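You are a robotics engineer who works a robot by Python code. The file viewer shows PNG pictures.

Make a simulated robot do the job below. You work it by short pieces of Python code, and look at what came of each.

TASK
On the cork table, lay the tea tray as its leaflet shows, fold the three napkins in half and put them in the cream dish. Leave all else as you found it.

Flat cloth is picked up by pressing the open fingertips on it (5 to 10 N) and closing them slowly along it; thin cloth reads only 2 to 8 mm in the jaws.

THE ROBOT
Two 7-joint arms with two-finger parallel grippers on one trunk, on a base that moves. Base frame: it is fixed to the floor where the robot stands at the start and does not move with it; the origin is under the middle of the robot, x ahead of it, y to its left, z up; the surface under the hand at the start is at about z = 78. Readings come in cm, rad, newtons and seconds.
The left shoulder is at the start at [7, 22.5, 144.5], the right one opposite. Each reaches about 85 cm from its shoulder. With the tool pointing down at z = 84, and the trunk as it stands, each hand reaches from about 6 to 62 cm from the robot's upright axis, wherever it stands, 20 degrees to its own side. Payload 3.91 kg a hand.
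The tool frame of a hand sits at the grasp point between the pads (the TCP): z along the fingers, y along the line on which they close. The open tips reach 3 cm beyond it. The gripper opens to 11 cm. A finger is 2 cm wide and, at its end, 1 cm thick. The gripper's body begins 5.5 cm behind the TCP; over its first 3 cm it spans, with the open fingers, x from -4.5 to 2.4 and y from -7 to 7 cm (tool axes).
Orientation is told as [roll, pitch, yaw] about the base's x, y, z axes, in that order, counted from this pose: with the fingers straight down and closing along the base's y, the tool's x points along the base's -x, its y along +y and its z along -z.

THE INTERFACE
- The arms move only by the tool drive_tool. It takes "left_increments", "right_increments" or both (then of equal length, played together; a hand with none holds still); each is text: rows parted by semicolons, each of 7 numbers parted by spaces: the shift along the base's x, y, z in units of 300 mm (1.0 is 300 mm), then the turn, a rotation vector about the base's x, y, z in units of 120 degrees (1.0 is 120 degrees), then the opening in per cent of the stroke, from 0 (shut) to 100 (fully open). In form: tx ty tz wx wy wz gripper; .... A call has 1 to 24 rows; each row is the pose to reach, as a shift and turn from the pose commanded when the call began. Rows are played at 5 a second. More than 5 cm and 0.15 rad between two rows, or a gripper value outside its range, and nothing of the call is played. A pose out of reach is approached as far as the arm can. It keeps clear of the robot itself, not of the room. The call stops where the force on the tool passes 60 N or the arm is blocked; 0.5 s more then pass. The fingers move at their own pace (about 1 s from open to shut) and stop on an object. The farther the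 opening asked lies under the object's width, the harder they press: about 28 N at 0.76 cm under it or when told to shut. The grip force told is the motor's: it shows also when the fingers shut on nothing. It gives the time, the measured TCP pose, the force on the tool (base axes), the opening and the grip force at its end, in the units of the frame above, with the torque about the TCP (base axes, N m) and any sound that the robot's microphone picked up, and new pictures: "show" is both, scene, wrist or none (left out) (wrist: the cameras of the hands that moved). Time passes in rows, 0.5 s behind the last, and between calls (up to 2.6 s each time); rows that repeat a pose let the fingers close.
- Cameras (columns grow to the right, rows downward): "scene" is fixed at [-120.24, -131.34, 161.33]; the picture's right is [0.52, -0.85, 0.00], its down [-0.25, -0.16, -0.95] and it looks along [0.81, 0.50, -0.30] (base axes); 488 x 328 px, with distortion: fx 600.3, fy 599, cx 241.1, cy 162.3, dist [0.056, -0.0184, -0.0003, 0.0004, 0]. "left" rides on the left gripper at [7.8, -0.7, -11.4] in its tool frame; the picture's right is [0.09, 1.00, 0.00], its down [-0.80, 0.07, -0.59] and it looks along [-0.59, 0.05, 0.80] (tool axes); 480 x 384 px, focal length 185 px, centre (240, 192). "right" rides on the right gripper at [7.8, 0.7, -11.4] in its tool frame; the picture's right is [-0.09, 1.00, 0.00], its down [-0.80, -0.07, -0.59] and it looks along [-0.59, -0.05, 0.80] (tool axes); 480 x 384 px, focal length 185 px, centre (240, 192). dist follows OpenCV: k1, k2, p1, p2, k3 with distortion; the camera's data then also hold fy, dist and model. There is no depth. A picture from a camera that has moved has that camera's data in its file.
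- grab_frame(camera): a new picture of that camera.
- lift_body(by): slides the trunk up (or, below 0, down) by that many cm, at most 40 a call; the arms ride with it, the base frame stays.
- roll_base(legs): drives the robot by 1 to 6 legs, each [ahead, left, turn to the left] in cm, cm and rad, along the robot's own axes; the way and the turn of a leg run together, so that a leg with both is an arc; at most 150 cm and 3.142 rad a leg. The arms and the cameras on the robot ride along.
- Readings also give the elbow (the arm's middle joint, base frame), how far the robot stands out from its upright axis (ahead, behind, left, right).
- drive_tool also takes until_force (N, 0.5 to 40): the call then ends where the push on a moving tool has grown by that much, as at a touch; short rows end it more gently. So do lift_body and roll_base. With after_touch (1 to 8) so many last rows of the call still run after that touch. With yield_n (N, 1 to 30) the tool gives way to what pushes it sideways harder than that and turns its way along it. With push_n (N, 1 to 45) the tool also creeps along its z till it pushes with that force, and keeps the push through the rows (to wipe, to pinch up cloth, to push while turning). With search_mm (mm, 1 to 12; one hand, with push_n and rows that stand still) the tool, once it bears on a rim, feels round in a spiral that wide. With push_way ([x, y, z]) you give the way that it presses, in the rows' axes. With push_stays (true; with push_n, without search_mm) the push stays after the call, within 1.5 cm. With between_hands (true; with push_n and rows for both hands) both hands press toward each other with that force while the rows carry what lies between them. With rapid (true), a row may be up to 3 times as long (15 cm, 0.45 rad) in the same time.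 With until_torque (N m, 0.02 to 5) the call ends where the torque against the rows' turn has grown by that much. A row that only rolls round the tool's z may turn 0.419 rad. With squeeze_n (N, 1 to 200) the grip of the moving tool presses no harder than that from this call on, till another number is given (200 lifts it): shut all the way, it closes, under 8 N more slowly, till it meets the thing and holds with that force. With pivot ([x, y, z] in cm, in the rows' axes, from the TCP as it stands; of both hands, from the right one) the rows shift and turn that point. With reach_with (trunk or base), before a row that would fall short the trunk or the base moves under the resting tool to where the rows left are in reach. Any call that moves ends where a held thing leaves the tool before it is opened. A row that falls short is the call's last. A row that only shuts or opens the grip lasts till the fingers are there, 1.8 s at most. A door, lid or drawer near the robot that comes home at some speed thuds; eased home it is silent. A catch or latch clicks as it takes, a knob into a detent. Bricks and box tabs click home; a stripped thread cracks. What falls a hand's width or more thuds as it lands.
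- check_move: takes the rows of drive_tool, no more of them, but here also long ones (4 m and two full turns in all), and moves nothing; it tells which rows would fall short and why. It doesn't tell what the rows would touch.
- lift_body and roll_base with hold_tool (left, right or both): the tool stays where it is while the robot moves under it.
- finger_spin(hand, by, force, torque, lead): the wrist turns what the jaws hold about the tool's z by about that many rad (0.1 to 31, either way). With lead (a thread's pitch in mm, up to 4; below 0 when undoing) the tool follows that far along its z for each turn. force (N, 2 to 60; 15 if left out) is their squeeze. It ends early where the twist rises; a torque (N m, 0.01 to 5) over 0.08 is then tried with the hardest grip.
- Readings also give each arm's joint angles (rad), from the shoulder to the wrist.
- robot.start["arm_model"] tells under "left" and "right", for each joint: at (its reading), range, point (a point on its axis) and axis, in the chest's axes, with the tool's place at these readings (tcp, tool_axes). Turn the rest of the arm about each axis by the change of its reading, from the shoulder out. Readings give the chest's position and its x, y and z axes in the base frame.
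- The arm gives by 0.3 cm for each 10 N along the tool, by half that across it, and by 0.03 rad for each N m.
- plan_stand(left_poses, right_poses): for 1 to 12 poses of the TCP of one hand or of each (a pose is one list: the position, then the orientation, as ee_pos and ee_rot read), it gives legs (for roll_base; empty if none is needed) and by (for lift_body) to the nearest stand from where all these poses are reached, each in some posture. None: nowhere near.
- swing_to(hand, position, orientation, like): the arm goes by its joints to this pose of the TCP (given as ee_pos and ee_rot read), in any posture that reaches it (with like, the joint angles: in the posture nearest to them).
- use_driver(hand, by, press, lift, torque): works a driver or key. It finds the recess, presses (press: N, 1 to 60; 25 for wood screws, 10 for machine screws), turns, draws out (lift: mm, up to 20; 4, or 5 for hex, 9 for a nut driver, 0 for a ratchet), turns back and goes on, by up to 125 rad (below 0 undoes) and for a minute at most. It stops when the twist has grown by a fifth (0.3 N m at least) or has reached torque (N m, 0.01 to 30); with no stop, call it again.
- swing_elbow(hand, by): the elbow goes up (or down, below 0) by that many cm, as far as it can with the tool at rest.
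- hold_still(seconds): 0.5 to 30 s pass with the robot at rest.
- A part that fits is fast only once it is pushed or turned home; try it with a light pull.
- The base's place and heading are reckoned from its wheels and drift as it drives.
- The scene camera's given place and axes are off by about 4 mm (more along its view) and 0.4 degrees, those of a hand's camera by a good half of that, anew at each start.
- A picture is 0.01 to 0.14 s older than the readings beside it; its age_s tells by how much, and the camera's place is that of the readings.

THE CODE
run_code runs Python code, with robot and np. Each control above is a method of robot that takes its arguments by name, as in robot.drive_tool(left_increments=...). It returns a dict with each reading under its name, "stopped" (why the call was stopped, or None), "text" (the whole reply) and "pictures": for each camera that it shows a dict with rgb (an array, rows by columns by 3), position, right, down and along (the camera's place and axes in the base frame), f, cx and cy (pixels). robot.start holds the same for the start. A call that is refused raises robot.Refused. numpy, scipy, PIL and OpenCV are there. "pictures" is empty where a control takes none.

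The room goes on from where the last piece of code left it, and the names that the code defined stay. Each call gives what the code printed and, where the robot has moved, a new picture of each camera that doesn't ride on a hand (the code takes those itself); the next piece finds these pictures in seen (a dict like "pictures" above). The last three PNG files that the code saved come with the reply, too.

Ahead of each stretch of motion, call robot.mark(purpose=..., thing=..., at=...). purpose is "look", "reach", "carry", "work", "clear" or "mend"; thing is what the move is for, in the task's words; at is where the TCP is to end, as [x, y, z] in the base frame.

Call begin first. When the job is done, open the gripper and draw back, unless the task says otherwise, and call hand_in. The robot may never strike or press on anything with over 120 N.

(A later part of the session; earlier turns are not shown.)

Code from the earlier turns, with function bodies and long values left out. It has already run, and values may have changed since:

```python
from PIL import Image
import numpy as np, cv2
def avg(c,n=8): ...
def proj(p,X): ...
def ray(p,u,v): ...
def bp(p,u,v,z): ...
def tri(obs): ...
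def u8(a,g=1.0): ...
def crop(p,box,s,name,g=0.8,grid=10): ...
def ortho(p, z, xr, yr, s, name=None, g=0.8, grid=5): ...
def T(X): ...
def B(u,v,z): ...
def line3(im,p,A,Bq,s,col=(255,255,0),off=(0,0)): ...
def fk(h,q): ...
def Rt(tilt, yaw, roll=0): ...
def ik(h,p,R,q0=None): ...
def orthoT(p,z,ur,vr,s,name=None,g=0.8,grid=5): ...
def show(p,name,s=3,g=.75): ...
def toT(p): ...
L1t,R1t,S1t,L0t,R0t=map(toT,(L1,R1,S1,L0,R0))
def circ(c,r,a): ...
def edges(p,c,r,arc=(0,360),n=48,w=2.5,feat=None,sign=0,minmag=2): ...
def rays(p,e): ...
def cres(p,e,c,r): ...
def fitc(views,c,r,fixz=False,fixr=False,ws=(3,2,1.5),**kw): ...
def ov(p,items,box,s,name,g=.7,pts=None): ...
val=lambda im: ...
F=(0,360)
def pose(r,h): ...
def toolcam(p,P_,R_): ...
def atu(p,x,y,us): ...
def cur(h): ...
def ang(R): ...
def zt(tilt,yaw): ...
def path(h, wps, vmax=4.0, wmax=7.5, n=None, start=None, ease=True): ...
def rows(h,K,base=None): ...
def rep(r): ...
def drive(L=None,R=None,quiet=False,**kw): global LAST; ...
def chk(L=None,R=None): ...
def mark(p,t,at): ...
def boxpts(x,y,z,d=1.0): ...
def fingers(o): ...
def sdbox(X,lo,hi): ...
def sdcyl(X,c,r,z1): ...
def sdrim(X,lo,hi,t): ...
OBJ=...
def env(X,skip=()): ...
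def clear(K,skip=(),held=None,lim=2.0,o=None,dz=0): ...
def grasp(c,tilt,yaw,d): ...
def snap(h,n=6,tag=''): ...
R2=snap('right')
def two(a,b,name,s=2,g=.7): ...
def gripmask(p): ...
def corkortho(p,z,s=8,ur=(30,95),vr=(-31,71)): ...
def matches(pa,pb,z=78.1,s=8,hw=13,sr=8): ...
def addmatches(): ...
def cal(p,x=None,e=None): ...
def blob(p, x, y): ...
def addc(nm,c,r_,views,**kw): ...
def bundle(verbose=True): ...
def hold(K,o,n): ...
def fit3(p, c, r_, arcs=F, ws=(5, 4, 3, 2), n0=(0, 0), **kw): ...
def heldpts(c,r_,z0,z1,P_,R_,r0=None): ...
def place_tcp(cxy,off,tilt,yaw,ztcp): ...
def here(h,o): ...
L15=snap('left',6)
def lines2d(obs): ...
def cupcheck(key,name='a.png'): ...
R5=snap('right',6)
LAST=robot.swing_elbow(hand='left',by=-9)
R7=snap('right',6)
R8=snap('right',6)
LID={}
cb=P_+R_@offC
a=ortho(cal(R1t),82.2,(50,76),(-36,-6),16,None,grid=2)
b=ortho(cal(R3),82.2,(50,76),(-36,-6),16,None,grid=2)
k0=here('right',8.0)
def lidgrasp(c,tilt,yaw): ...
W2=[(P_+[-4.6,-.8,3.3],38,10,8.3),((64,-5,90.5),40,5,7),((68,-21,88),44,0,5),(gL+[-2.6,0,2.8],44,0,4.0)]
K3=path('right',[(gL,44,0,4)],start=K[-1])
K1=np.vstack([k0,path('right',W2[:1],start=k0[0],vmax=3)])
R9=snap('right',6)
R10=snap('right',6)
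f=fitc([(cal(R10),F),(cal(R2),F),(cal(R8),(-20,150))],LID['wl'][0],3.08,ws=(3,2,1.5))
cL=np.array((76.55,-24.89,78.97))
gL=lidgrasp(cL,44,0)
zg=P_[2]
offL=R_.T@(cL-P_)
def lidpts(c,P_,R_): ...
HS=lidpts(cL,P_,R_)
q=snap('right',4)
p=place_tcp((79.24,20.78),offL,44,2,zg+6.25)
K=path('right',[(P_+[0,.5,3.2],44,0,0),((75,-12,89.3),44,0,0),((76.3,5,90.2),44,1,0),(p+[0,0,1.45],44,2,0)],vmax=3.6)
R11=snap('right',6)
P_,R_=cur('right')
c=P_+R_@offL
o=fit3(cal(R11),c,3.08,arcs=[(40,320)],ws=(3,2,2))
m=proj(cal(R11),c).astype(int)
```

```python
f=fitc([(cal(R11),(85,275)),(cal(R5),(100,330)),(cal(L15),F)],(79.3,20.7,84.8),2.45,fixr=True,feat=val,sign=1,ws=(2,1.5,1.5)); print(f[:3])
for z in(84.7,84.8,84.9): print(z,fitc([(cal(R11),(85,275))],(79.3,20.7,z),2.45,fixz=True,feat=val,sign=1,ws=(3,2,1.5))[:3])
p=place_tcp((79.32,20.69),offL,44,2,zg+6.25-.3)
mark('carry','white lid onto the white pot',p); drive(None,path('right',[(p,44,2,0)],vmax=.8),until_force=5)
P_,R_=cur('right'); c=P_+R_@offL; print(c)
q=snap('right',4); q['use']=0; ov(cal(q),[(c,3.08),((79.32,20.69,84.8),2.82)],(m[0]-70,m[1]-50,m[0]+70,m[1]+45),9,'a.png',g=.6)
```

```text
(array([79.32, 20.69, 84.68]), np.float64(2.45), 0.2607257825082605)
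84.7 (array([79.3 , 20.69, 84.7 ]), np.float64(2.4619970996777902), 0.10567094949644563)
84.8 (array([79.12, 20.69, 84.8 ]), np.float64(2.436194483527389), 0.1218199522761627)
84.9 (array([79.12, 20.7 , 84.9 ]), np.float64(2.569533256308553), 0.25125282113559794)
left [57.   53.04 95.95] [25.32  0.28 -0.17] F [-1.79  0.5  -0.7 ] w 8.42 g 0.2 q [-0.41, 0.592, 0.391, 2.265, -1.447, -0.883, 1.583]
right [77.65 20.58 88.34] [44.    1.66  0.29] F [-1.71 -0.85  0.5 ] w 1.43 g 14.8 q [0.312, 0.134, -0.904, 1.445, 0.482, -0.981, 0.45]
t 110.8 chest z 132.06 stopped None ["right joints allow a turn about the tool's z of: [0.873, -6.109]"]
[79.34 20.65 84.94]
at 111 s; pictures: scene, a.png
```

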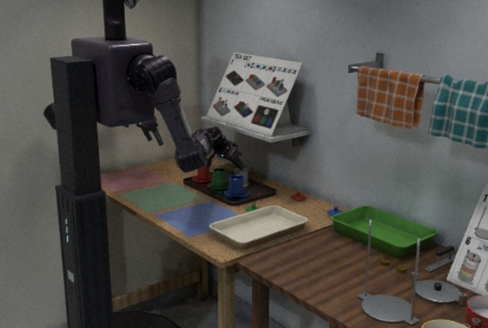

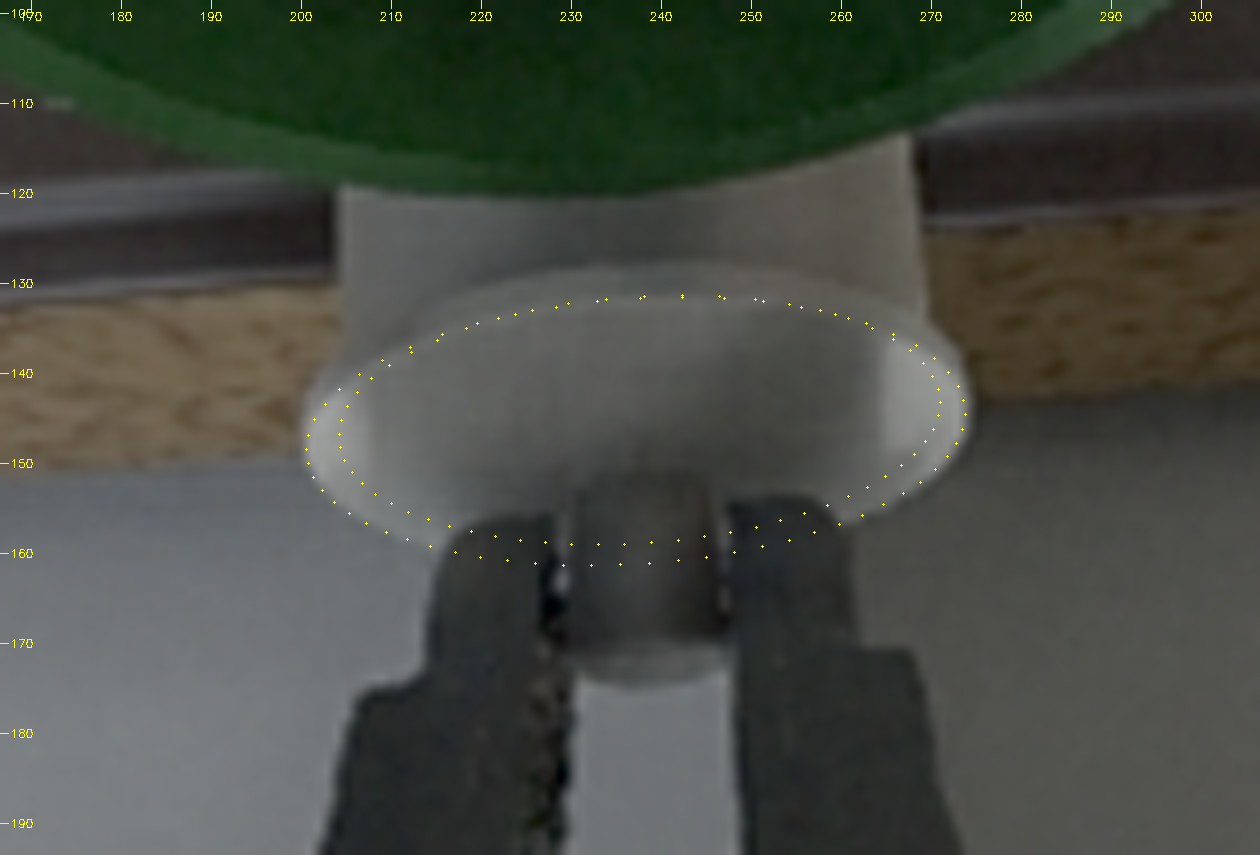

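```python
OBJ['wl']=((79.33,20.67),3.1,85.15); OBJ['wp']=((79.32,20.69),2.85,84.7)
k0=here('right',3.6)
gL=lidgrasp(LID['rl'][0],38,20)
W2=[(P_+[-2.4,0,2.5],44,2,3.8),((73.5,8,91),44,3,4),((73.5,-8,88.5),41,14,4),(gL+[-3,-1.1,2.8],38,20,4.0)]
K=np.vstack([k0,path('right',W2,start=k0[0])]); clear(K,lim=3.5); K3=path('right',[(gL,38,20,4)],start=K[-1]); clear(K3,lim=3.5); chk(None,np.vstack([K,K3]))
K1=np.vstack([k0,path('right',W2[:1],start=k0[0],vmax=2.5)])
mark('clear','white lid',K1[-1]); drive(None,K1,quiet=True)
R12=snap('right',6); R12['use']=0
o=fit3(cal(R12),(79.33,20.67,84.95),3.08,arcs=[(-110,110)],ws=(3,2,2)); print(o[:3])
m=proj(cal(R12),(79.33,20.67,84.95)).astype(int); ov(cal(R12),[((79.33,20.67,84.95),3.08)],(m[0]-70,m[1]-50,m[0]+70,m[1]+45),9,'a.png',g=.6)
```

```text
14 rows; near: {('fing', 'wp'): (0.8, 0.0), ('fing', 'wl'): (0.3, 0.0), ('body', 'shelf'): (3.2, 1.0), ('cam', 'gc'): (3.0, 0.0), ('fing', 'bc'): (3.0, 5.5), ('wrist', 'shelf'): (2.0, 13.0), ('fing', 'rl'): (3.1, 13.0)}
2 rows; near: {('fing', 'table'): (1.4, 1.0), ('fing', 'rl'): (0.3, 1.0), ('wrist', 'shelf'): (1.5, 1.0)}
every row is in reach
(array([79.27, 20.66, 84.97]), array([-0.03, -0.5 ]), 0.06)
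at 113 s; pictures: scene, a.png
```

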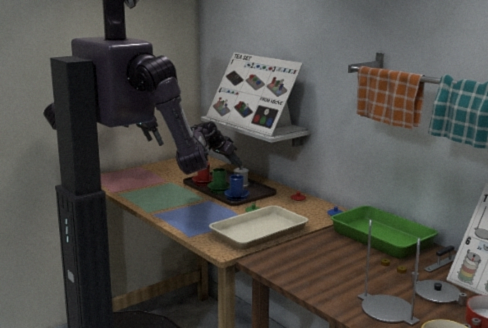

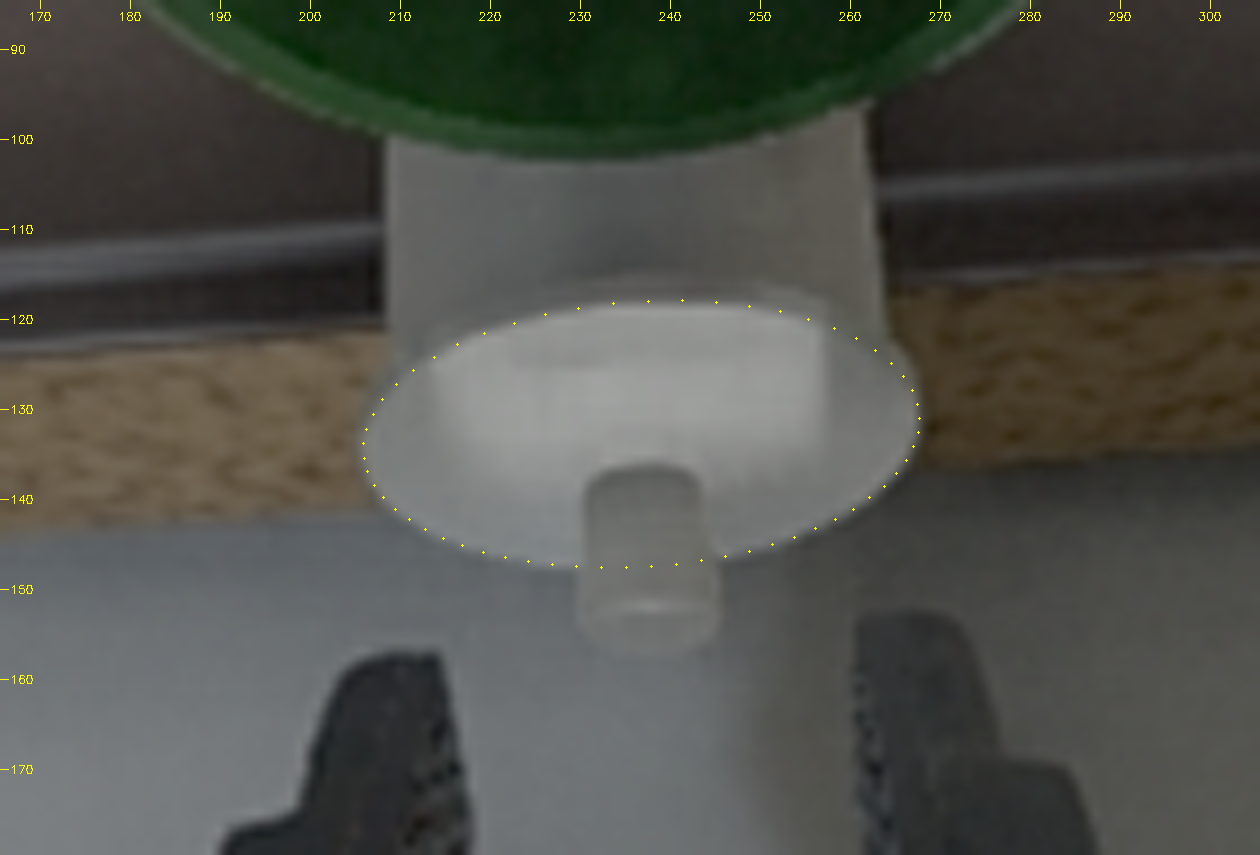

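```python
for ti in(42,46,50):
    for ya in(0,15,30):
        g=lidgrasp(LID['rl'][0],ti,ya); print(ti,ya,end=' '); clear([np.r_[g,ti,ya,4,0],np.r_[g-3.5*zt(ti,ya),ti,ya,4,0]],lim=5,skip=('rl',))
```

```text
42 0 2 rows; near: {('fing', 'table'): (1.4, 0.0), ('fing', 'tray'): (4.0, 0.0), ('body', 'tray'): (4.9, 0.0), ('wrist', 'shelf'): (1.4, 0.5), ('cam', 'dish'): (4.1, 0.0)}
42 15 2 rows; near: {('fing', 'wall'): (4.7, 0.0), ('fing', 'table'): (1.4, 0.0), ('fing', 'tray'): (4.6, 0.0), ('wrist', 'shelf'): (2.1, 1.0), ('cam', 'dish'): (2.6, 0.0)}
42 30 2 rows; near: {('fing', 'wall'): (4.1, 0.0), ('fing', 'table'): (1.4, 0.0), ('fing', 'tray'): (4.8, 0.0), ('body', 'wall'): (4.8, 0.0), ('wrist', 'shelf'): (4.6, 1.0), ('cam', 'dish'): (2.7, 0.0)}
46 0 2 rows; near: {('fing', 'table'): (1.4, 0.0), ('fing', 'tray'): (4.0, 0.0), ('body', 'tray'): (4.4, 0.0), ('wrist', 'shelf'): (3.2, 1.0), ('cam', 'dish'): (3.6, 0.0), ('cam', 'gl'): (4.4, 0.5)}
46 15 2 rows; near: {('fing', 'wall'): (4.7, 0.0), ('fing', 'table'): (1.4, 0.0), ('fing', 'tray'): (4.6, 0.0), ('wrist', 'shelf'): (3.7, 0.5), ('cam', 'dish'): (1.4, 0.0)}
46 30 2 rows; near: {('fing', 'wall'): (4.1, 0.0), ('fing', 'table'): (1.4, 0.0), ('fing', 'tray'): (4.9, 0.0), ('cam', 'dish'): (1.5, 0.0)}
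50 0 2 rows; near: {('fing', 'table'): (1.4, 0.0), ('fing', 'tray'): (4.0, 0.0), ('body', 'tray'): (3.9, 0.0), ('wrist', 'shelf'): (4.8, 0.5), ('cam', 'table'): (4.2, 0.0), ('cam', 'dish'): (3.4, 0.0), ('cam', 'gl'): (3.2, 0.5)}
50 15 2 rows; near: {('fing', 'wall'): (4.7, 0.0), ('fing', 'table'): (1.4, 0.0), ('fing', 'tray'): (4.5, 0.0), ('body', 'tray'): (4.7, 0.0), ('cam', 'table'): (4.2, 0.0), ('cam', 'dish'): (0.2, 0.0), ('cam', 'gl'): (3.9, 0.0)}
50 30 2 rows; near: {('fing', 'wall'): (4.1, 0.0), ('fing', 'table'): (1.4, 0.0), ('fing', 'tray'): (4.9, 0.0), ('cam', 'table'): (4.2, 0.0), ('cam', 'dish'): (0.6, 0.0)}
at 113 s; pictures: none, as the robot has not moved
```

```python
gL=lidgrasp(LID['rl'][0],42,30)
W2=[((73,7,91),44,4,4),((74,-8,88.5),43,18,4),(gL+[-2.6,-1.5,2.6],42,30,4.0)]
K=path('right',W2); clear(K,lim=4); chk(None,K)
mark('reach','red lid',gL); drive(None,K)
def lidlook(nm,extra,name='a.png'):
    q=snap('right',6); q['use']=0; c=LID[nm][0].copy(); c[2]=78.97
    f=fitc([(cal(q),F)],c,3.08,fixz=True,ws=(3,2,1.5)); print(f[:3],LID[nm][0])
    c=f[0]; m=proj(cal(q),c).astype(int); ov(cal(q),[(c,3.08),((c[0],c[1],81.05),.7),((c[0],c[1],79.45),.72)],(m[0]-60,m[1]-35,m[0]+60,m[1]+55),8,name,g=.6)
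    return c
cL=lidlook('rl',[])
```

```text
12 rows; near: {('fing', 'wp'): (3.4, 0.0), ('fing', 'wl'): (2.4, 0.0), ('body', 'shelf'): (3.5, 0.0), ('fing', 'gc'): (3.8, 1.0), ('fing', 'bc'): (2.8, 3.5), ('fing', 'rl'): (2.9, 11.0)}
every row is in reach
left [57.   52.94 95.98] [25.32  0.17 -0.17] F [-1.39  0.87 -0.9 ] w 8.42 g 0.1 q [-0.412, 0.59, 0.394, 2.265, -1.445, -0.883, 1.58]
right [83.82 -7.6  85.04] [42.11 29.85  0.  ] F [-0.71 -1.23  1.8 ] w 3.95 g 0.1 q [0.36, 0.49, -0.178, 1.112, -0.787, -0.401, 0.398]
t 115.6 chest z 132.07 stopped None ["right joints allow a turn about the tool's z of: [3.142, -4.887]"]
(array([87.58, -5.35, 78.97]), np.float64(3.070064445328387), 0.20021523817293418) [87.72 -5.24 78.89]
at 116 s; pictures: scene, a.png
```

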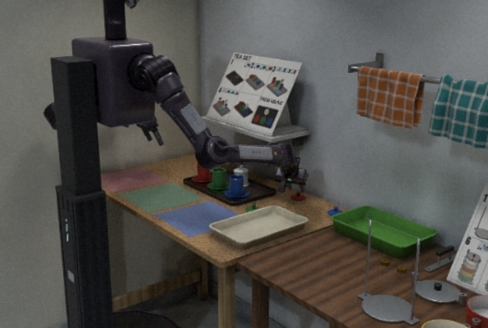

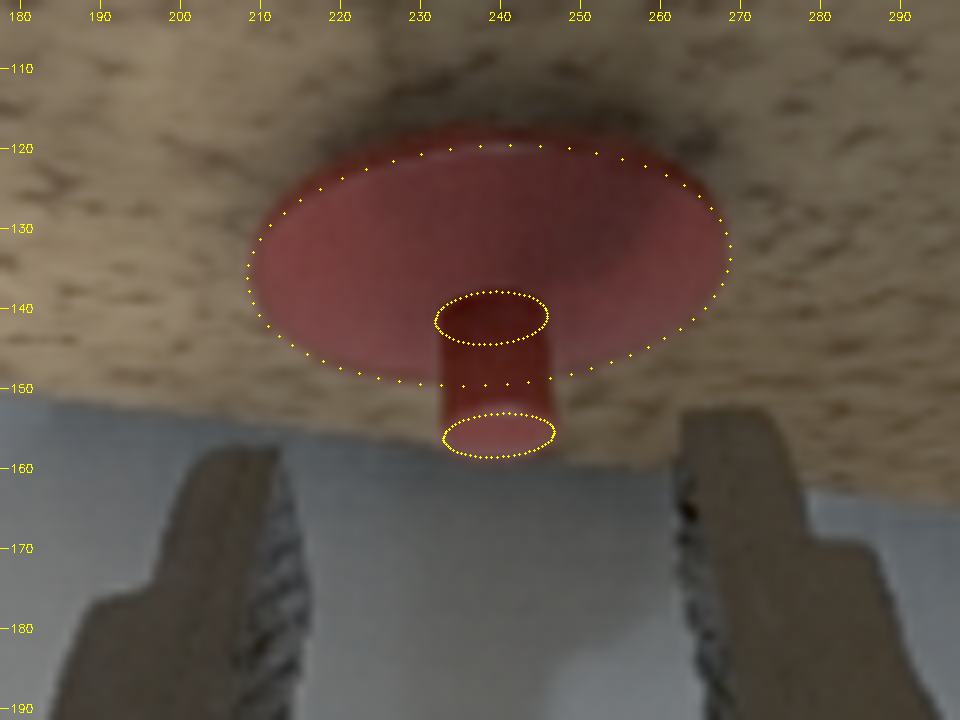

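```python
def lidpick(nm,cL,ti,ya,label):
    global offL,HS,zg,P_,R_
    gL=lidgrasp(cL,ti,ya)
    mark('reach',label,gL); drive(None,hold(path('right',[(gL,ti,ya,4.0)],vmax=1.8),0,1),squeeze_n=15)
    assert 1.2<LAST['right_gripper_width']<1.7
    OBJ.pop(nm); P_,R_=cur('right'); zg=P_[2]; offL=R_.T@(cL-P_); print(offL); offL[1]=0; HS=lidpts(cL,P_,R_)
def lidcheck(cxy,name='a.png'):
    q=snap('right',6); q['use']=0; P_,R_=cur('right'); c=P_+R_@offL
    g=fitc([(cal(q),F)],c,3.08,fixz=True,fixr=True,ws=(2,1.5,1.5)); print('lid',c,g[:3])
    f=fitc([(cal(q),(95,290))],np.r_[cxy,87.15],2.44,fixz=True,fixr=True,feat=val,sign=1,ws=(3,2,1.5)); print('cup',f[:3])
    m=proj(cal(q),c).astype(int); ov(cal(q),[(c,3.08),(f[0],2.44)],(m[0]-70,m[1]-50,m[0]+70,m[1]+45),8,name,g=.6)
    return f[0]
lidpick('rl',cL,42,30,'red lid')
p=place_tcp((68.2,31.86),offL,42,28,zg+8.5)
K=path('right',[(P_+[-3,-1.6,3],42,30,0),((72,-6,90.3),42,26,0),((67,8,93.6),42,24,0),(p+[0,-5,2.5],42,27,0),(p+[0,0,1.5],42,28,0)],vmax=3.7); clear(K,held=HS,o=1.4,lim=3.5); chk(None,K)
```

```text
left [57.01 52.96 95.98] [25.21  0.17 -0.23] F [-0.6   0.74  0.  ] w 8.42 g 0.1 q [-0.414, 0.59, 0.394, 2.265, -1.445, -0.881, 1.58]
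right [86.14 -6.09 82.4 ] [41.88 29.79  0.11] F [-1.02 -0.7   3.  ] w 1.46 g 14.2 q [0.469, 0.421, -0.243, 0.908, -0.714, -0.358, 0.307]
t 119.1 chest z 132.07 stopped None ["right joints allow a turn about the tool's z of: [3.491, -4.887]"]
[ 1.09 -0.08  3.63]
17 rows; near: {('fing', 'table'): (2.5, 0.0), ('held', 'table'): (1.1, 0.0), ('held', 'bc'): (1.7, 7.5), ('fing', 'bc'): (3.2, 7.5), ('held', 'gc'): (1.9, 13.0), ('fing', 'gc'): (3.3, 13.0), ('held', 'rc'): (0.8, 16.0), ('fing', 'rc'): (2.3, 16.0)}
every row is in reach
at 119 s; pictures: scene
```

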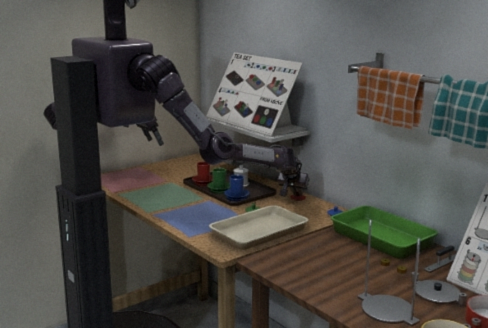

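```python
K=path('right',[(P_+[-3,-1.6,3],42,30,0),((72,-7,90.6),42,26,0),((66.5,6,94),42,24,0),(p+[0,-5,2.7],42,27,0),(p+[0,0,1.5],42,28,0)],vmax=3.7); clear(K,held=HS,o=1.4,lim=3.5)
mark('carry','red lid to the red cup',p); drive(None,K)
cc=lidcheck((68.2,31.86))
```

```text
18 rows; near: {('fing', 'table'): (2.5, 0.0), ('cam', 'dish'): (3.5, 0.0), ('held', 'table'): (1.0, 0.0), ('held', 'bc'): (2.3, 8.0), ('held', 'gc'): (2.1, 14.0), ('held', 'rc'): (0.8, 17.0), ('fing', 'rc'): (2.3, 17.0)}
left [57.   53.04 95.94] [25.32  0.28 -0.17] F [-1.81  0.28 -2.5 ] w 8.42 g 0.1 q [-0.408, 0.592, 0.389, 2.264, -1.445, -0.885, 1.583]
right [66.79 31.06 92.37] [42.11 28.36 -0.29] F [-1.64 -1.9   1.4 ] w 1.46 g 14.0 q [0.257, 0.185, -1.054, 1.731, 0.232, -1.077, 0.41]
t 123.8 chest z 132.07 stopped None ["right joints allow a turn about the tool's z of: [1.222, -5.411]"]
lid [68.22 31.82 88.95] (array([68.31, 31.84, 88.95]), np.float64(3.08), 0.38482405422887966)
cup (array([68.15, 31.85, 87.15]), np.float64(2.44), 0.1738812099544937)
at 124 s; pictures: scene, a.png
```

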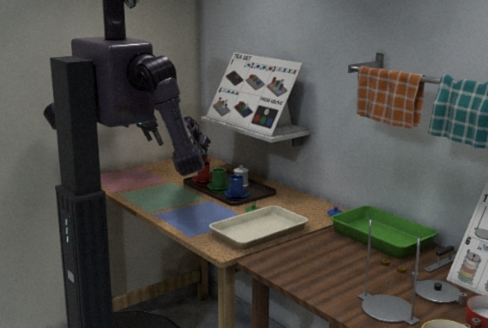

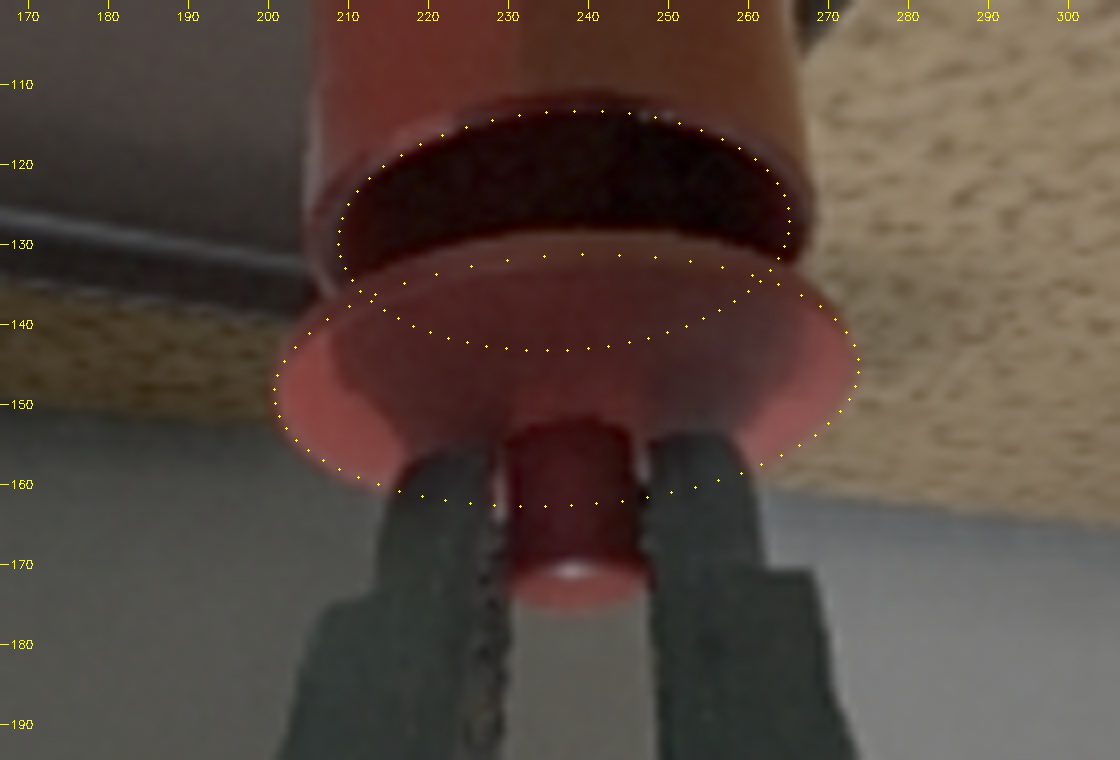

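```python
def lidplace(nm,cxy,ti,ya,label):
    global P_,R_,k0
    p=place_tcp(cxy,offL,ti,ya,zg+8.5-.2)
    mark('carry',label,p); drive(None,path('right',[(p,ti,ya,0)],vmax=.8),until_force=5)
    P_,R_=cur('right'); c=P_+R_@offL; print(c); assert c[2]<87.6
    OBJ[nm]=(c[:2],3.1,87.65); k0=here('right',3.6)
    K1=np.vstack([k0,path('right',[(P_-3.4*zt(ti-5,ya),ti,ya,3.8)],start=k0[0],vmax=2.5)])
    mark('clear',label.split(' onto')[0],K1[-1]); drive(None,K1,quiet=True)
    q=snap('right',6); q['use']=0; c[2]=87.45
    o=fit3(cal(q),c,3.08,ws=(3,2,2)); print(o[:3]); m=proj(cal(q),c).astype(int)
    ov(cal(q),[(c,3.08)],(m[0]-70,m[1]-50,m[0]+70,m[1]+45),7,'b.png',g=.6)
lidplace('rl',(68.16,31.85),42,28,'red lid onto the red cup')
gL=lidgrasp(LID['gl'][0],30,3)
W2=[((62.5,18,93.6),38,20,4),((61.5,1,91),32,7,4),(gL+[-1.6,0,3.2],30,3,4.0)]
K=path('right',W2); clear(K,lim=4); chk(None,K)
```

```text
left [57.01 53.05 95.95] [25.32  0.17 -0.17] F [-1.6   0.57 -2.  ] w 8.42 g 0.1 q [-0.408, 0.592, 0.389, 2.265, -1.449, -0.883, 1.587]
right [66.74 31.15 90.88] [42.11 28.36 -0.29] F [-1.03 -1.24  3.  ] w 1.46 g 14.3 q [0.26, 0.188, -1.072, 1.695, 0.23, -1.04, 0.431]
t 125.5 chest z 132.03 stopped stopped in row 3 (right hand): the force on the tool changed by as much as was asked; the commanded pose now lies on the row's line, as far along as the tool got ["right joints allow a turn about the tool's z of: [1.222, -5.236]", "stopped in row 3 (right hand): the force on the tool changed by as much as was asked; the commanded pose now lies on the row's line, as far along as the tool got"]
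[68.18 31.91 87.46]
(array([68.12, 31.86, 87.57]), array([0.09, 0.54]), 0.14)
12 rows; near: {('fing', 'rc'): (3.6, 0.0), ('fing', 'rl'): (2.6, 0.0), ('fing', 'gc'): (3.4, 1.5), ('fing', 'bc'): (3.6, 4.5), ('fing', 'gl'): (2.5, 11.0), ('fing', 'dish'): (2.8, 11.0)}
every row is in reach
at 127 s; pictures: scene, b.png
```

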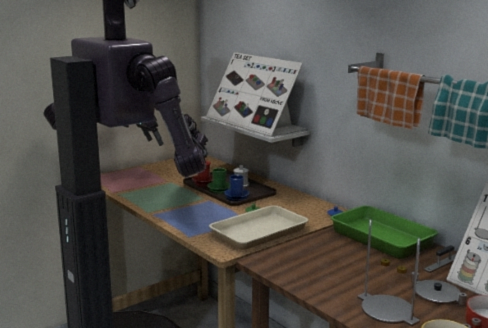

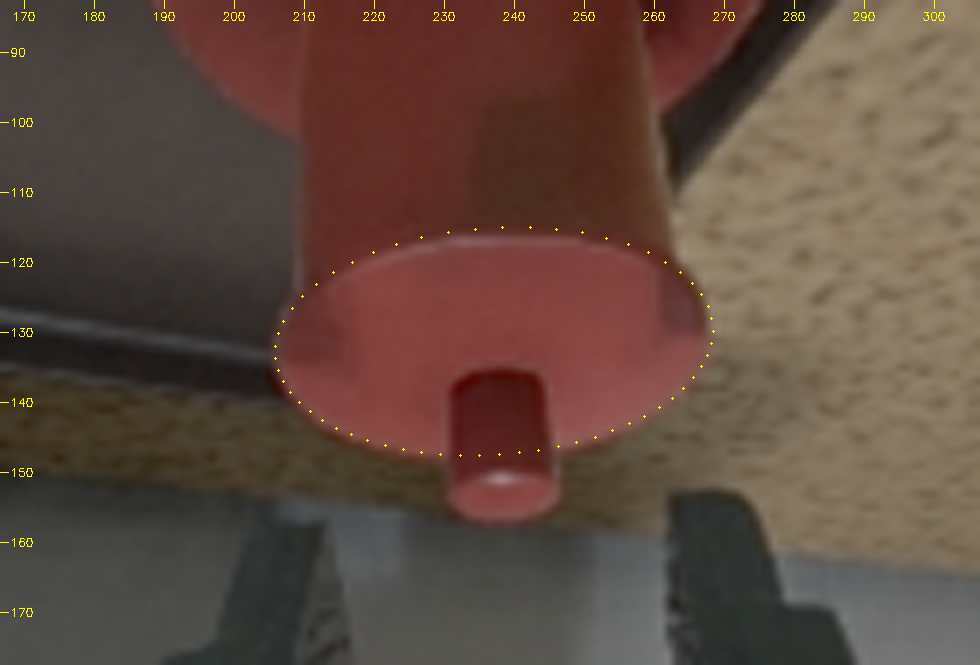

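```python
mark('reach','green lid',gL); drive(None,K)
cL=lidlook('gl',[],'b.png')
assert np.linalg.norm(cL[:2]-LID['gl'][0][:2])<.5
lidpick('gl',cL,30,3,'green lid')
p=place_tcp((68.26,20.74),offL,30,18,zg+8.5)
K=path('right',[(P_+[-.2,.3,4],30,3,0),((65,1,92.5),30,7,0),((66,10,94.2),30,12,0),(p+[0,-2.5,2.6],30,17,0),(p+[0,0,1.5],30,18,0)],vmax=3.6); clear(K,held=HS,o=1.4,lim=3.5); chk(None,K)
```

```text
left [56.98 53.   95.96] [25.21  0.17 -0.17] F [-0.57  0.11 -1.5 ] w 8.42 g 0.1 q [-0.408, 0.59, 0.389, 2.26, -1.443, -0.883, 1.58]
right [62.4  -5.07 85.91] [30.02  2.86  0.11] F [-1.07  0.56  1.9 ] w 3.85 g 0.1 q [-0.438, 0.288, 0.07, 2.007, -0.449, -0.981, 0.545]
t 130.2 chest z 132.1 stopped None ["right joints allow a turn about the tool's z of: [1.047, -4.712]"]
(array([65.17, -4.97, 78.97]), np.float64(3.079591658358234), 0.15930541629703707) [65.26 -4.96 78.84]
left [57.   52.98 95.96] [25.32  0.17 -0.17] F [-0.54  0.01 -1.5 ] w 8.42 g 0.1 q [-0.408, 0.59, 0.389, 2.26, -1.443, -0.883, 1.58]
right [64.   -5.03 82.66] [30.02  2.75  0.29] F [-4.68  0.81  2.  ] w 1.43 g 14.6 q [-0.374, 0.307, 0.003, 1.874, -0.361, -0.913, 0.499]
t 132.7 chest z 132.09 stopped None ["right joints allow a turn about the tool's z of: [1.047, -4.712]"]
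[ 0.84 -0.02  3.78]
11 rows; near: {('fing', 'table'): (3.0, 0.0), ('fing', 'dish'): (3.5, 0.0), ('held', 'table'): (1.5, 0.0), ('held', 'dish'): (2.8, 0.0), ('held', 'bc'): (1.8, 4.0), ('fing', 'bc'): (3.4, 4.5), ('held', 'gc'): (0.8, 10.0), ('fing', 'gc'): (2.4, 10.0)}
every row is in reach
at 133 s; pictures: scene, b.png
```

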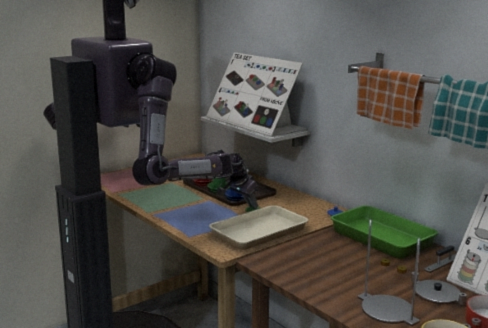

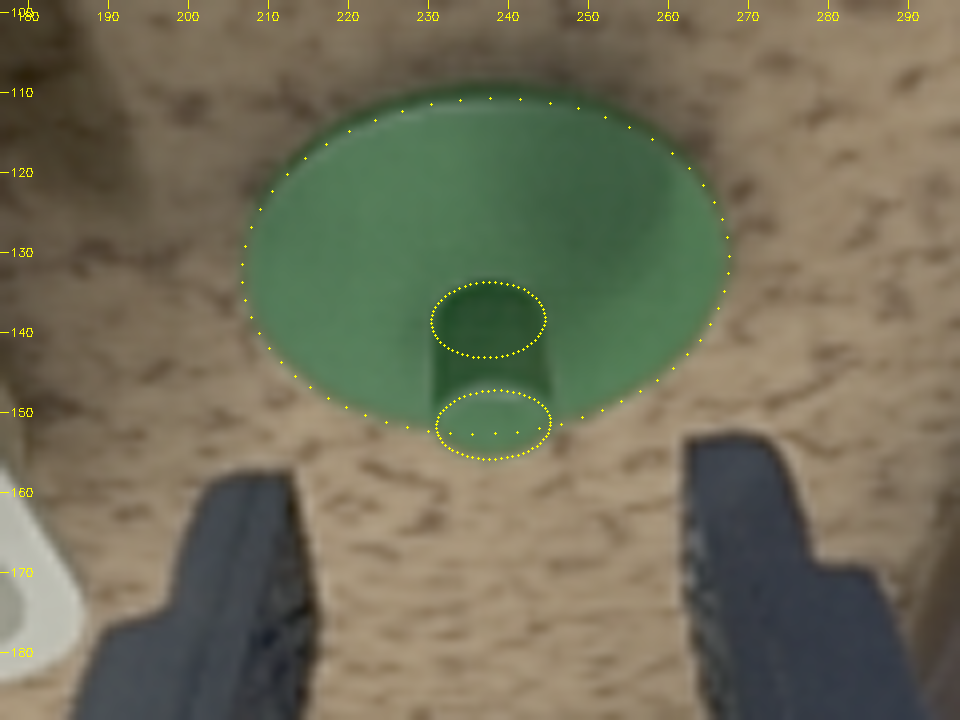

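```python
K=path('right',[(P_+[-.2,.2,4.5],30,3,0),((65,-.3,93),30,7,0),((66,10,94.5),30,12,0),(p+[0,-2.5,2.7],30,17,0),(p+[0,0,1.5],30,18,0)],vmax=3.6); clear(K,held=HS,o=1.4,lim=3.5)
mark('carry','green lid to the green cup',p); drive(None,K)
cc=lidcheck((68.26,20.74))
```

```text
12 rows; near: {('fing', 'table'): (2.9, 0.0), ('fing', 'dish'): (3.4, 0.0), ('held', 'table'): (1.4, 0.0), ('held', 'dish'): (2.8, 0.0), ('held', 'bc'): (2.3, 5.0), ('held', 'gc'): (0.8, 11.0), ('fing', 'gc'): (2.4, 11.0)}
left [56.99 53.03 95.94] [25.21  0.28 -0.17] F [-0.63 -0.88 -0.7 ] w 8.42 g 0.1 q [-0.41, 0.59, 0.391, 2.264, -1.443, -0.883, 1.58]
right [67.17 20.38 92.62] [30.02 18.68 -0.57] F [-2.94 -1.85  0.7 ] w 1.43 g 15.0 q [0.152, 0.274, -0.714, 1.88, -0.297, -1.325, 0.77]
t 135.6 chest z 132.1 stopped None ["right joints allow a turn about the tool's z of: [2.793, -5.934]"]
lid [68.29 20.71 88.93] (array([68.3 , 20.72, 88.93]), np.float64(3.08), 0.2962220526337582)
cup (array([68.2 , 20.76, 87.15]), np.float64(2.44), 0.4721512416008232)
at 136 s; pictures: scene, a.png
```

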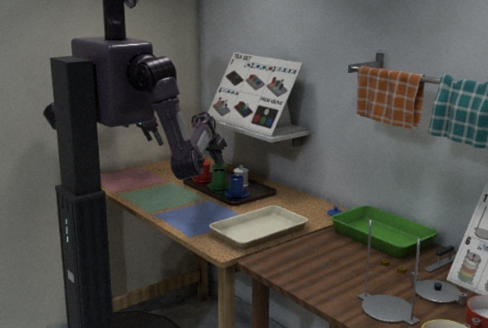

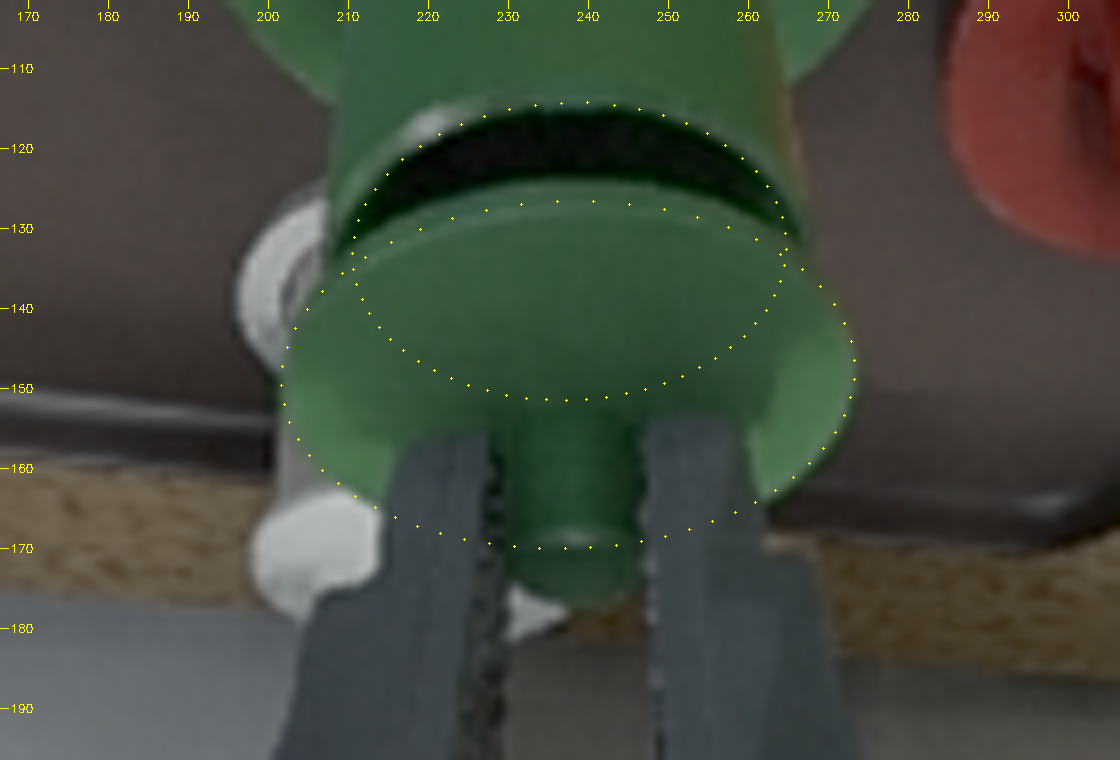

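```python
lidplace('gl',(68.24,20.75),30,18,'green lid onto the green cup')
print('tub corner',tri([(cal(R2),150,156),(cal(R8),112,195)]))
gL=lidgrasp(LID['bl'][0],38,-18)
W2=[((64.5,7,94.5),32,10,4),((72,-15,90),36,-10,4),(gL+[-2.6,.85,2.8],38,-18,4.0)]
K=path('right',W2); clear(K,lim=4); K3=path('right',[(gL,38,-18,4)],start=K[-1]); clear(K3,lim=4); chk(None,np.vstack([K,K3]))
```

```text
left [57.   53.05 95.97] [25.32  0.17 -0.17] F [-0.8  -0.73 -0.3 ] w 8.42 g 0.0 q [-0.412, 0.588, 0.391, 2.262, -1.44, -0.885, 1.574]
right [67.17 20.45 91.1 ] [30.08 17.76  0.11] F [-2.33 -2.05  5.  ] w 1.43 g 14.6 q [0.169, 0.302, -0.75, 1.845, -0.295, -1.274, 0.822]
t 136.7 chest z 132.17 stopped None ["right joints allow a turn about the tool's z of: [2.443, -5.934]"]
[68.28 20.81 87.41]
(array([68.25, 20.84, 87.46]), array([ 0.5, -0.6]), 0.22)
tub corner (array([ 93.04, -34.26,  83.15]), [array([0.1, 0.2]), array([-0.3, -0.2])])
15 rows; near: {('fing', 'gc'): (4.0, 0.0), ('fing', 'gl'): (2.4, 0.0), ('fing', 'bl'): (2.9, 14.0)}
1 rows; near: {('fing', 'table'): (1.4, 0.0), ('fing', 'bl'): (0.3, 0.0), ('cam', 'dish'): (3.6, 0.0)}
every row is in reach
at 138 s; pictures: scene, b.png
```

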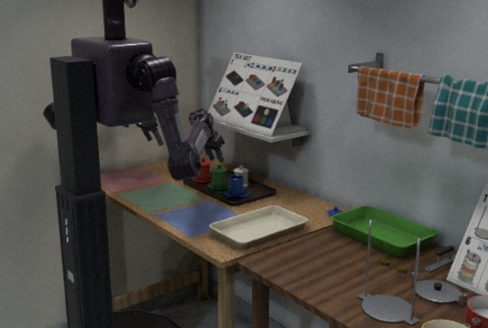

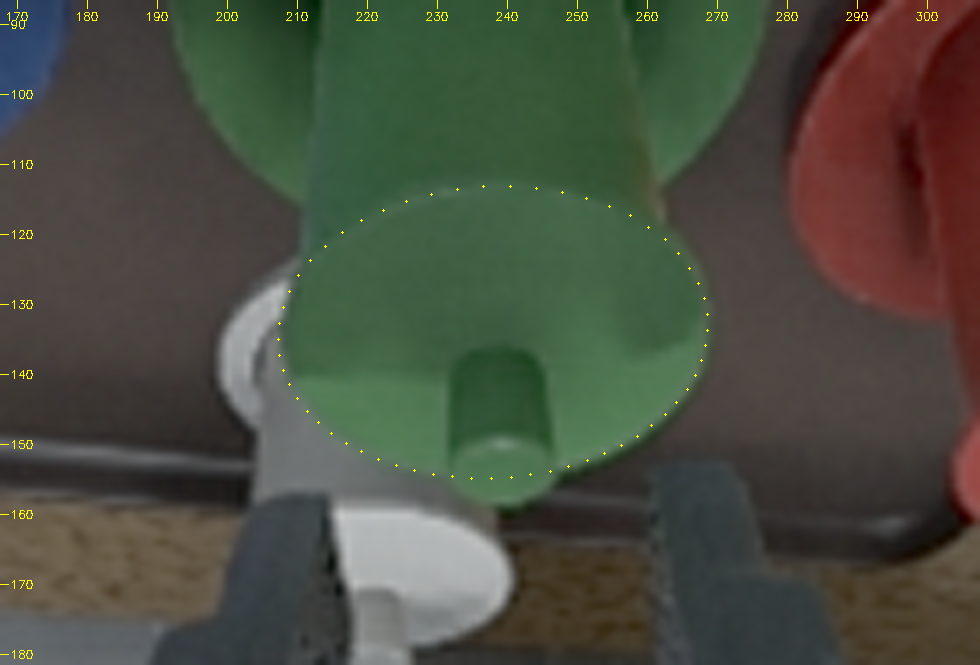

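```python
mark('reach','blue lid',gL); drive(None,K)
cL=lidlook('bl',[],'b.png')
assert np.linalg.norm(cL[:2]-LID['bl'][0][:2])<.5
lidpick('bl',cL,38,-18,'blue lid')
p=place_tcp((68.51,9.44),offL,38,8,zg+8.5)
K=path('right',[(P_+[-2.5,1,3.3],38,-17,0),((72.5,-14,90.8),38,-7,0),((68,0,93.6),38,3,0),(p+[0,-2.5,2.4],38,7,0),(p+[0,0,1.5],38,8,0)],vmax=3.7); clear(K,held=HS,o=1.4,lim=3.5); chk(None,K)
```

```text
left [57.01 52.93 95.98] [25.21  0.17 -0.23] F [-1.35  2.17 -1.  ] w 8.42 g 0.0 q [-0.414, 0.588, 0.393, 2.264, -1.442, -0.883, 1.576]
right [ 83.54 -23.97  85.18] [ 37.7  -17.65  -0.17] F [-4.1  -2.18  1.3 ] w 3.95 g 0.0 q [0.278, 0.412, 0.075, 1.143, -0.305, -0.775, 0.543]
t 142.1 chest z 132.12 stopped None ["right joints allow a turn about the tool's z of: [5.585, -5.411]"]
(array([ 87.49, -25.34,  78.97]), np.float64(3.0682192033811564), 0.12668683974134234) [ 87.45 -25.32  78.96]
left [57.01 52.93 95.98] [25.21  0.17 -0.23] F [-0.96  1.14 -1.7 ] w 8.42 g 0.1 q [-0.414, 0.588, 0.393, 2.265, -1.442, -0.883, 1.576]
right [ 86.01 -24.86  82.63] [ 38.1  -18.17   0.11] F [-3.09 -0.3  -0.1 ] w 1.46 g 14.6 q [0.412, 0.401, 0.017, 0.899, -0.251, -0.656, 0.487]
t 144.8 chest z 132.12 stopped None ["right joints allow a turn about the tool's z of: [5.585, -5.585]"]
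[ 1.04 -0.01  3.84]
14 rows; near: {('fing', 'table'): (2.9, 0.0), ('held', 'table'): (1.3, 0.0), ('held', 'bc'): (0.8, 13.0), ('fing', 'bc'): (2.5, 13.0)}
every row is in reach
at 145 s; pictures: scene, b.png
```

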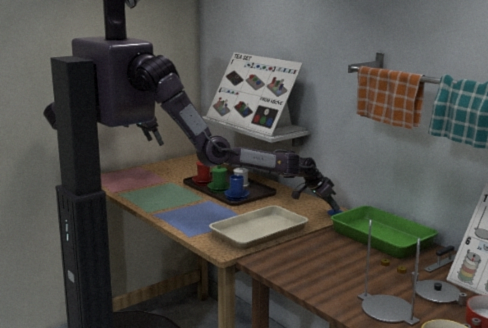

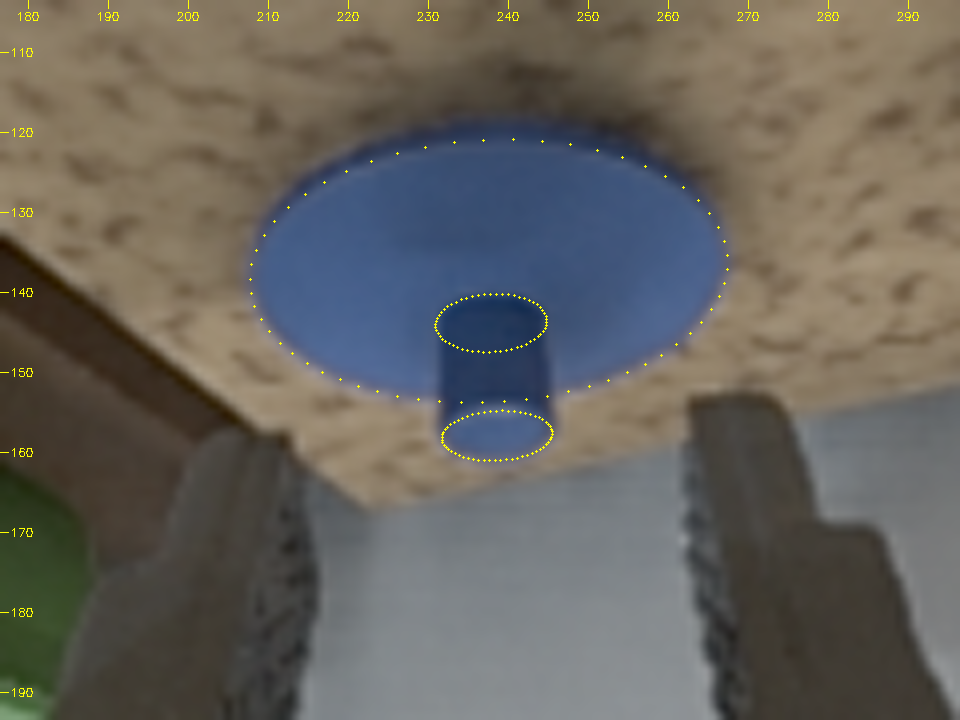

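```python
mark('carry','blue lid to the blue cup',p); drive(None,K)
cc=lidcheck((68.51,9.44))
```

```text
left [56.98 53.01 95.97] [25.32  0.17 -0.17] F [-0.28  0.75 -3.2 ] w 8.42 g 0.1 q [-0.408, 0.592, 0.391, 2.264, -1.447, -0.883, 1.583]
right [67.01  9.23 92.64] [38.1   8.08 -0.  ] F [-2.9 -2.8  0.6] w 1.46 g 13.8 q [-0.098, 0.49, -0.56, 2.063, 0.033, -1.131, 0.586]
t 148.1 chest z 132.04 stopped None ["right joints allow a turn about the tool's z of: [1.745, -5.76]"]
lid [68.54  9.45 88.98] (array([68.63,  9.44, 88.98]), np.float64(3.08), 0.3865203879470195)
cup (array([68.48,  9.45, 87.15]), np.float64(2.44), 0.16759114502827682)
at 148 s; pictures: scene, a.png
```

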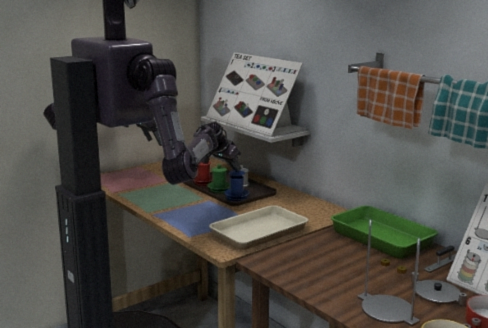

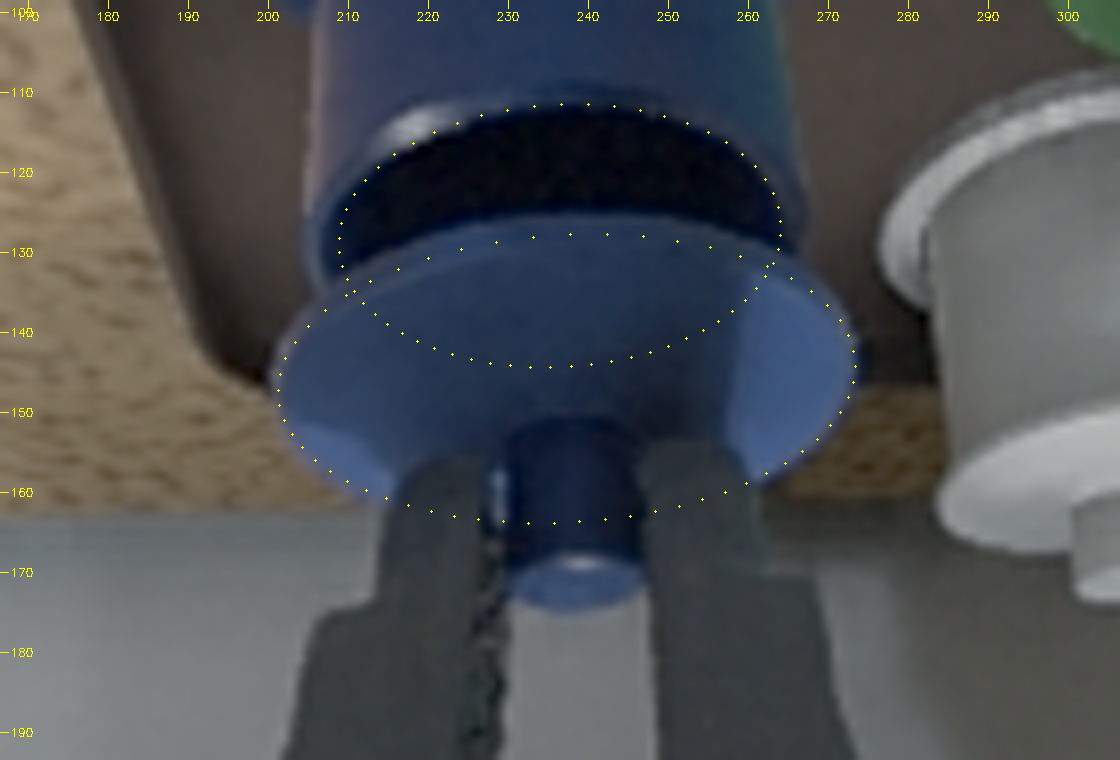

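```python
lidplace('bl',(68.47,9.45),38,8,'blue lid onto the blue cup')
for q,h,rr in((L0t,'left',robot.start),(R0t,'right',robot.start)): q['h']=h; q['tool']=pose(rr,h); q['w']=11
a=ortho(cal(L0t),78.25,(28,64),(-34,74),13,None,grid=2); b=ortho(cal(R0t),78.25,(28,64),(-34,74),13,None,grid=2); c=ortho(cal(L1t),78.25,(50,64),(-34,74),13,None,grid=2)
Image.fromarray(np.vstack([a,b,c])).save('a.png')
S3=snap('scene',12); crop(S3,(90,140,330,270),6,'c.png',g=.7)
```

```text
left [57.   53.02 95.96] [25.32  0.17 -0.17] F [-0.28  0.75 -3.1 ] w 8.42 g 0.1 q [-0.408, 0.592, 0.391, 2.262, -1.447, -0.883, 1.583]
right [67.01  9.27 92.08] [38.1   8.08  0.11] F [-1.71 -1.71  0.6 ] w 1.46 g 14.2 q [-0.096, 0.496, -0.572, 2.049, 0.047, -1.117, 0.585]
t 149.1 chest z 132.04 stopped stopped in row 2 (right hand): the force on the tool changed by as much as was asked; the commanded pose now lies on the row's line, as far along as the tool got ["right joints allow a turn about the tool's z of: [1.745, -5.76]", "stopped in row 2 (right hand): the force on the tool changed by as much as was asked; the commanded pose now lies on the row's line, as far along as the tool got"]
[68.54  9.5  88.42]
Traceback (most recent call last):
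  File "code63", line 2, in <module>
    lidplace('bl',(68.47,9.45),38,8,'blue lid onto the blue cup')
    ~~~~~~~~^^^^^^^^^^^^^^^^^^^^^^^^^^^^^^^^^^^^^^^^^^^^^^^^^^^^^
  File "code57", line 6, in lidplace
    P_,R_=cur('right'); c=P_+R_@offL; print(c); assert c[2]<87.6
                                                       ^^^^^^^^^
AssertionError
at 149 s; pictures: scene
```

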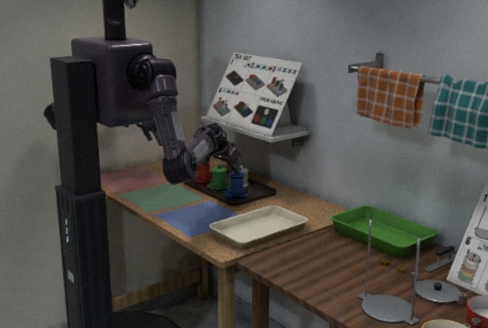

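```python
cc=lidcheck((68.48,9.45))
```

```text
lid [68.54  9.5  88.42] (array([68.22,  9.45, 88.42]), np.float64(3.08), 0.3656289737854409)
cup (array([68.42,  9.43, 87.15]), np.float64(2.44), 0.2799349308274615)
at 149 s; pictures: a.png
```

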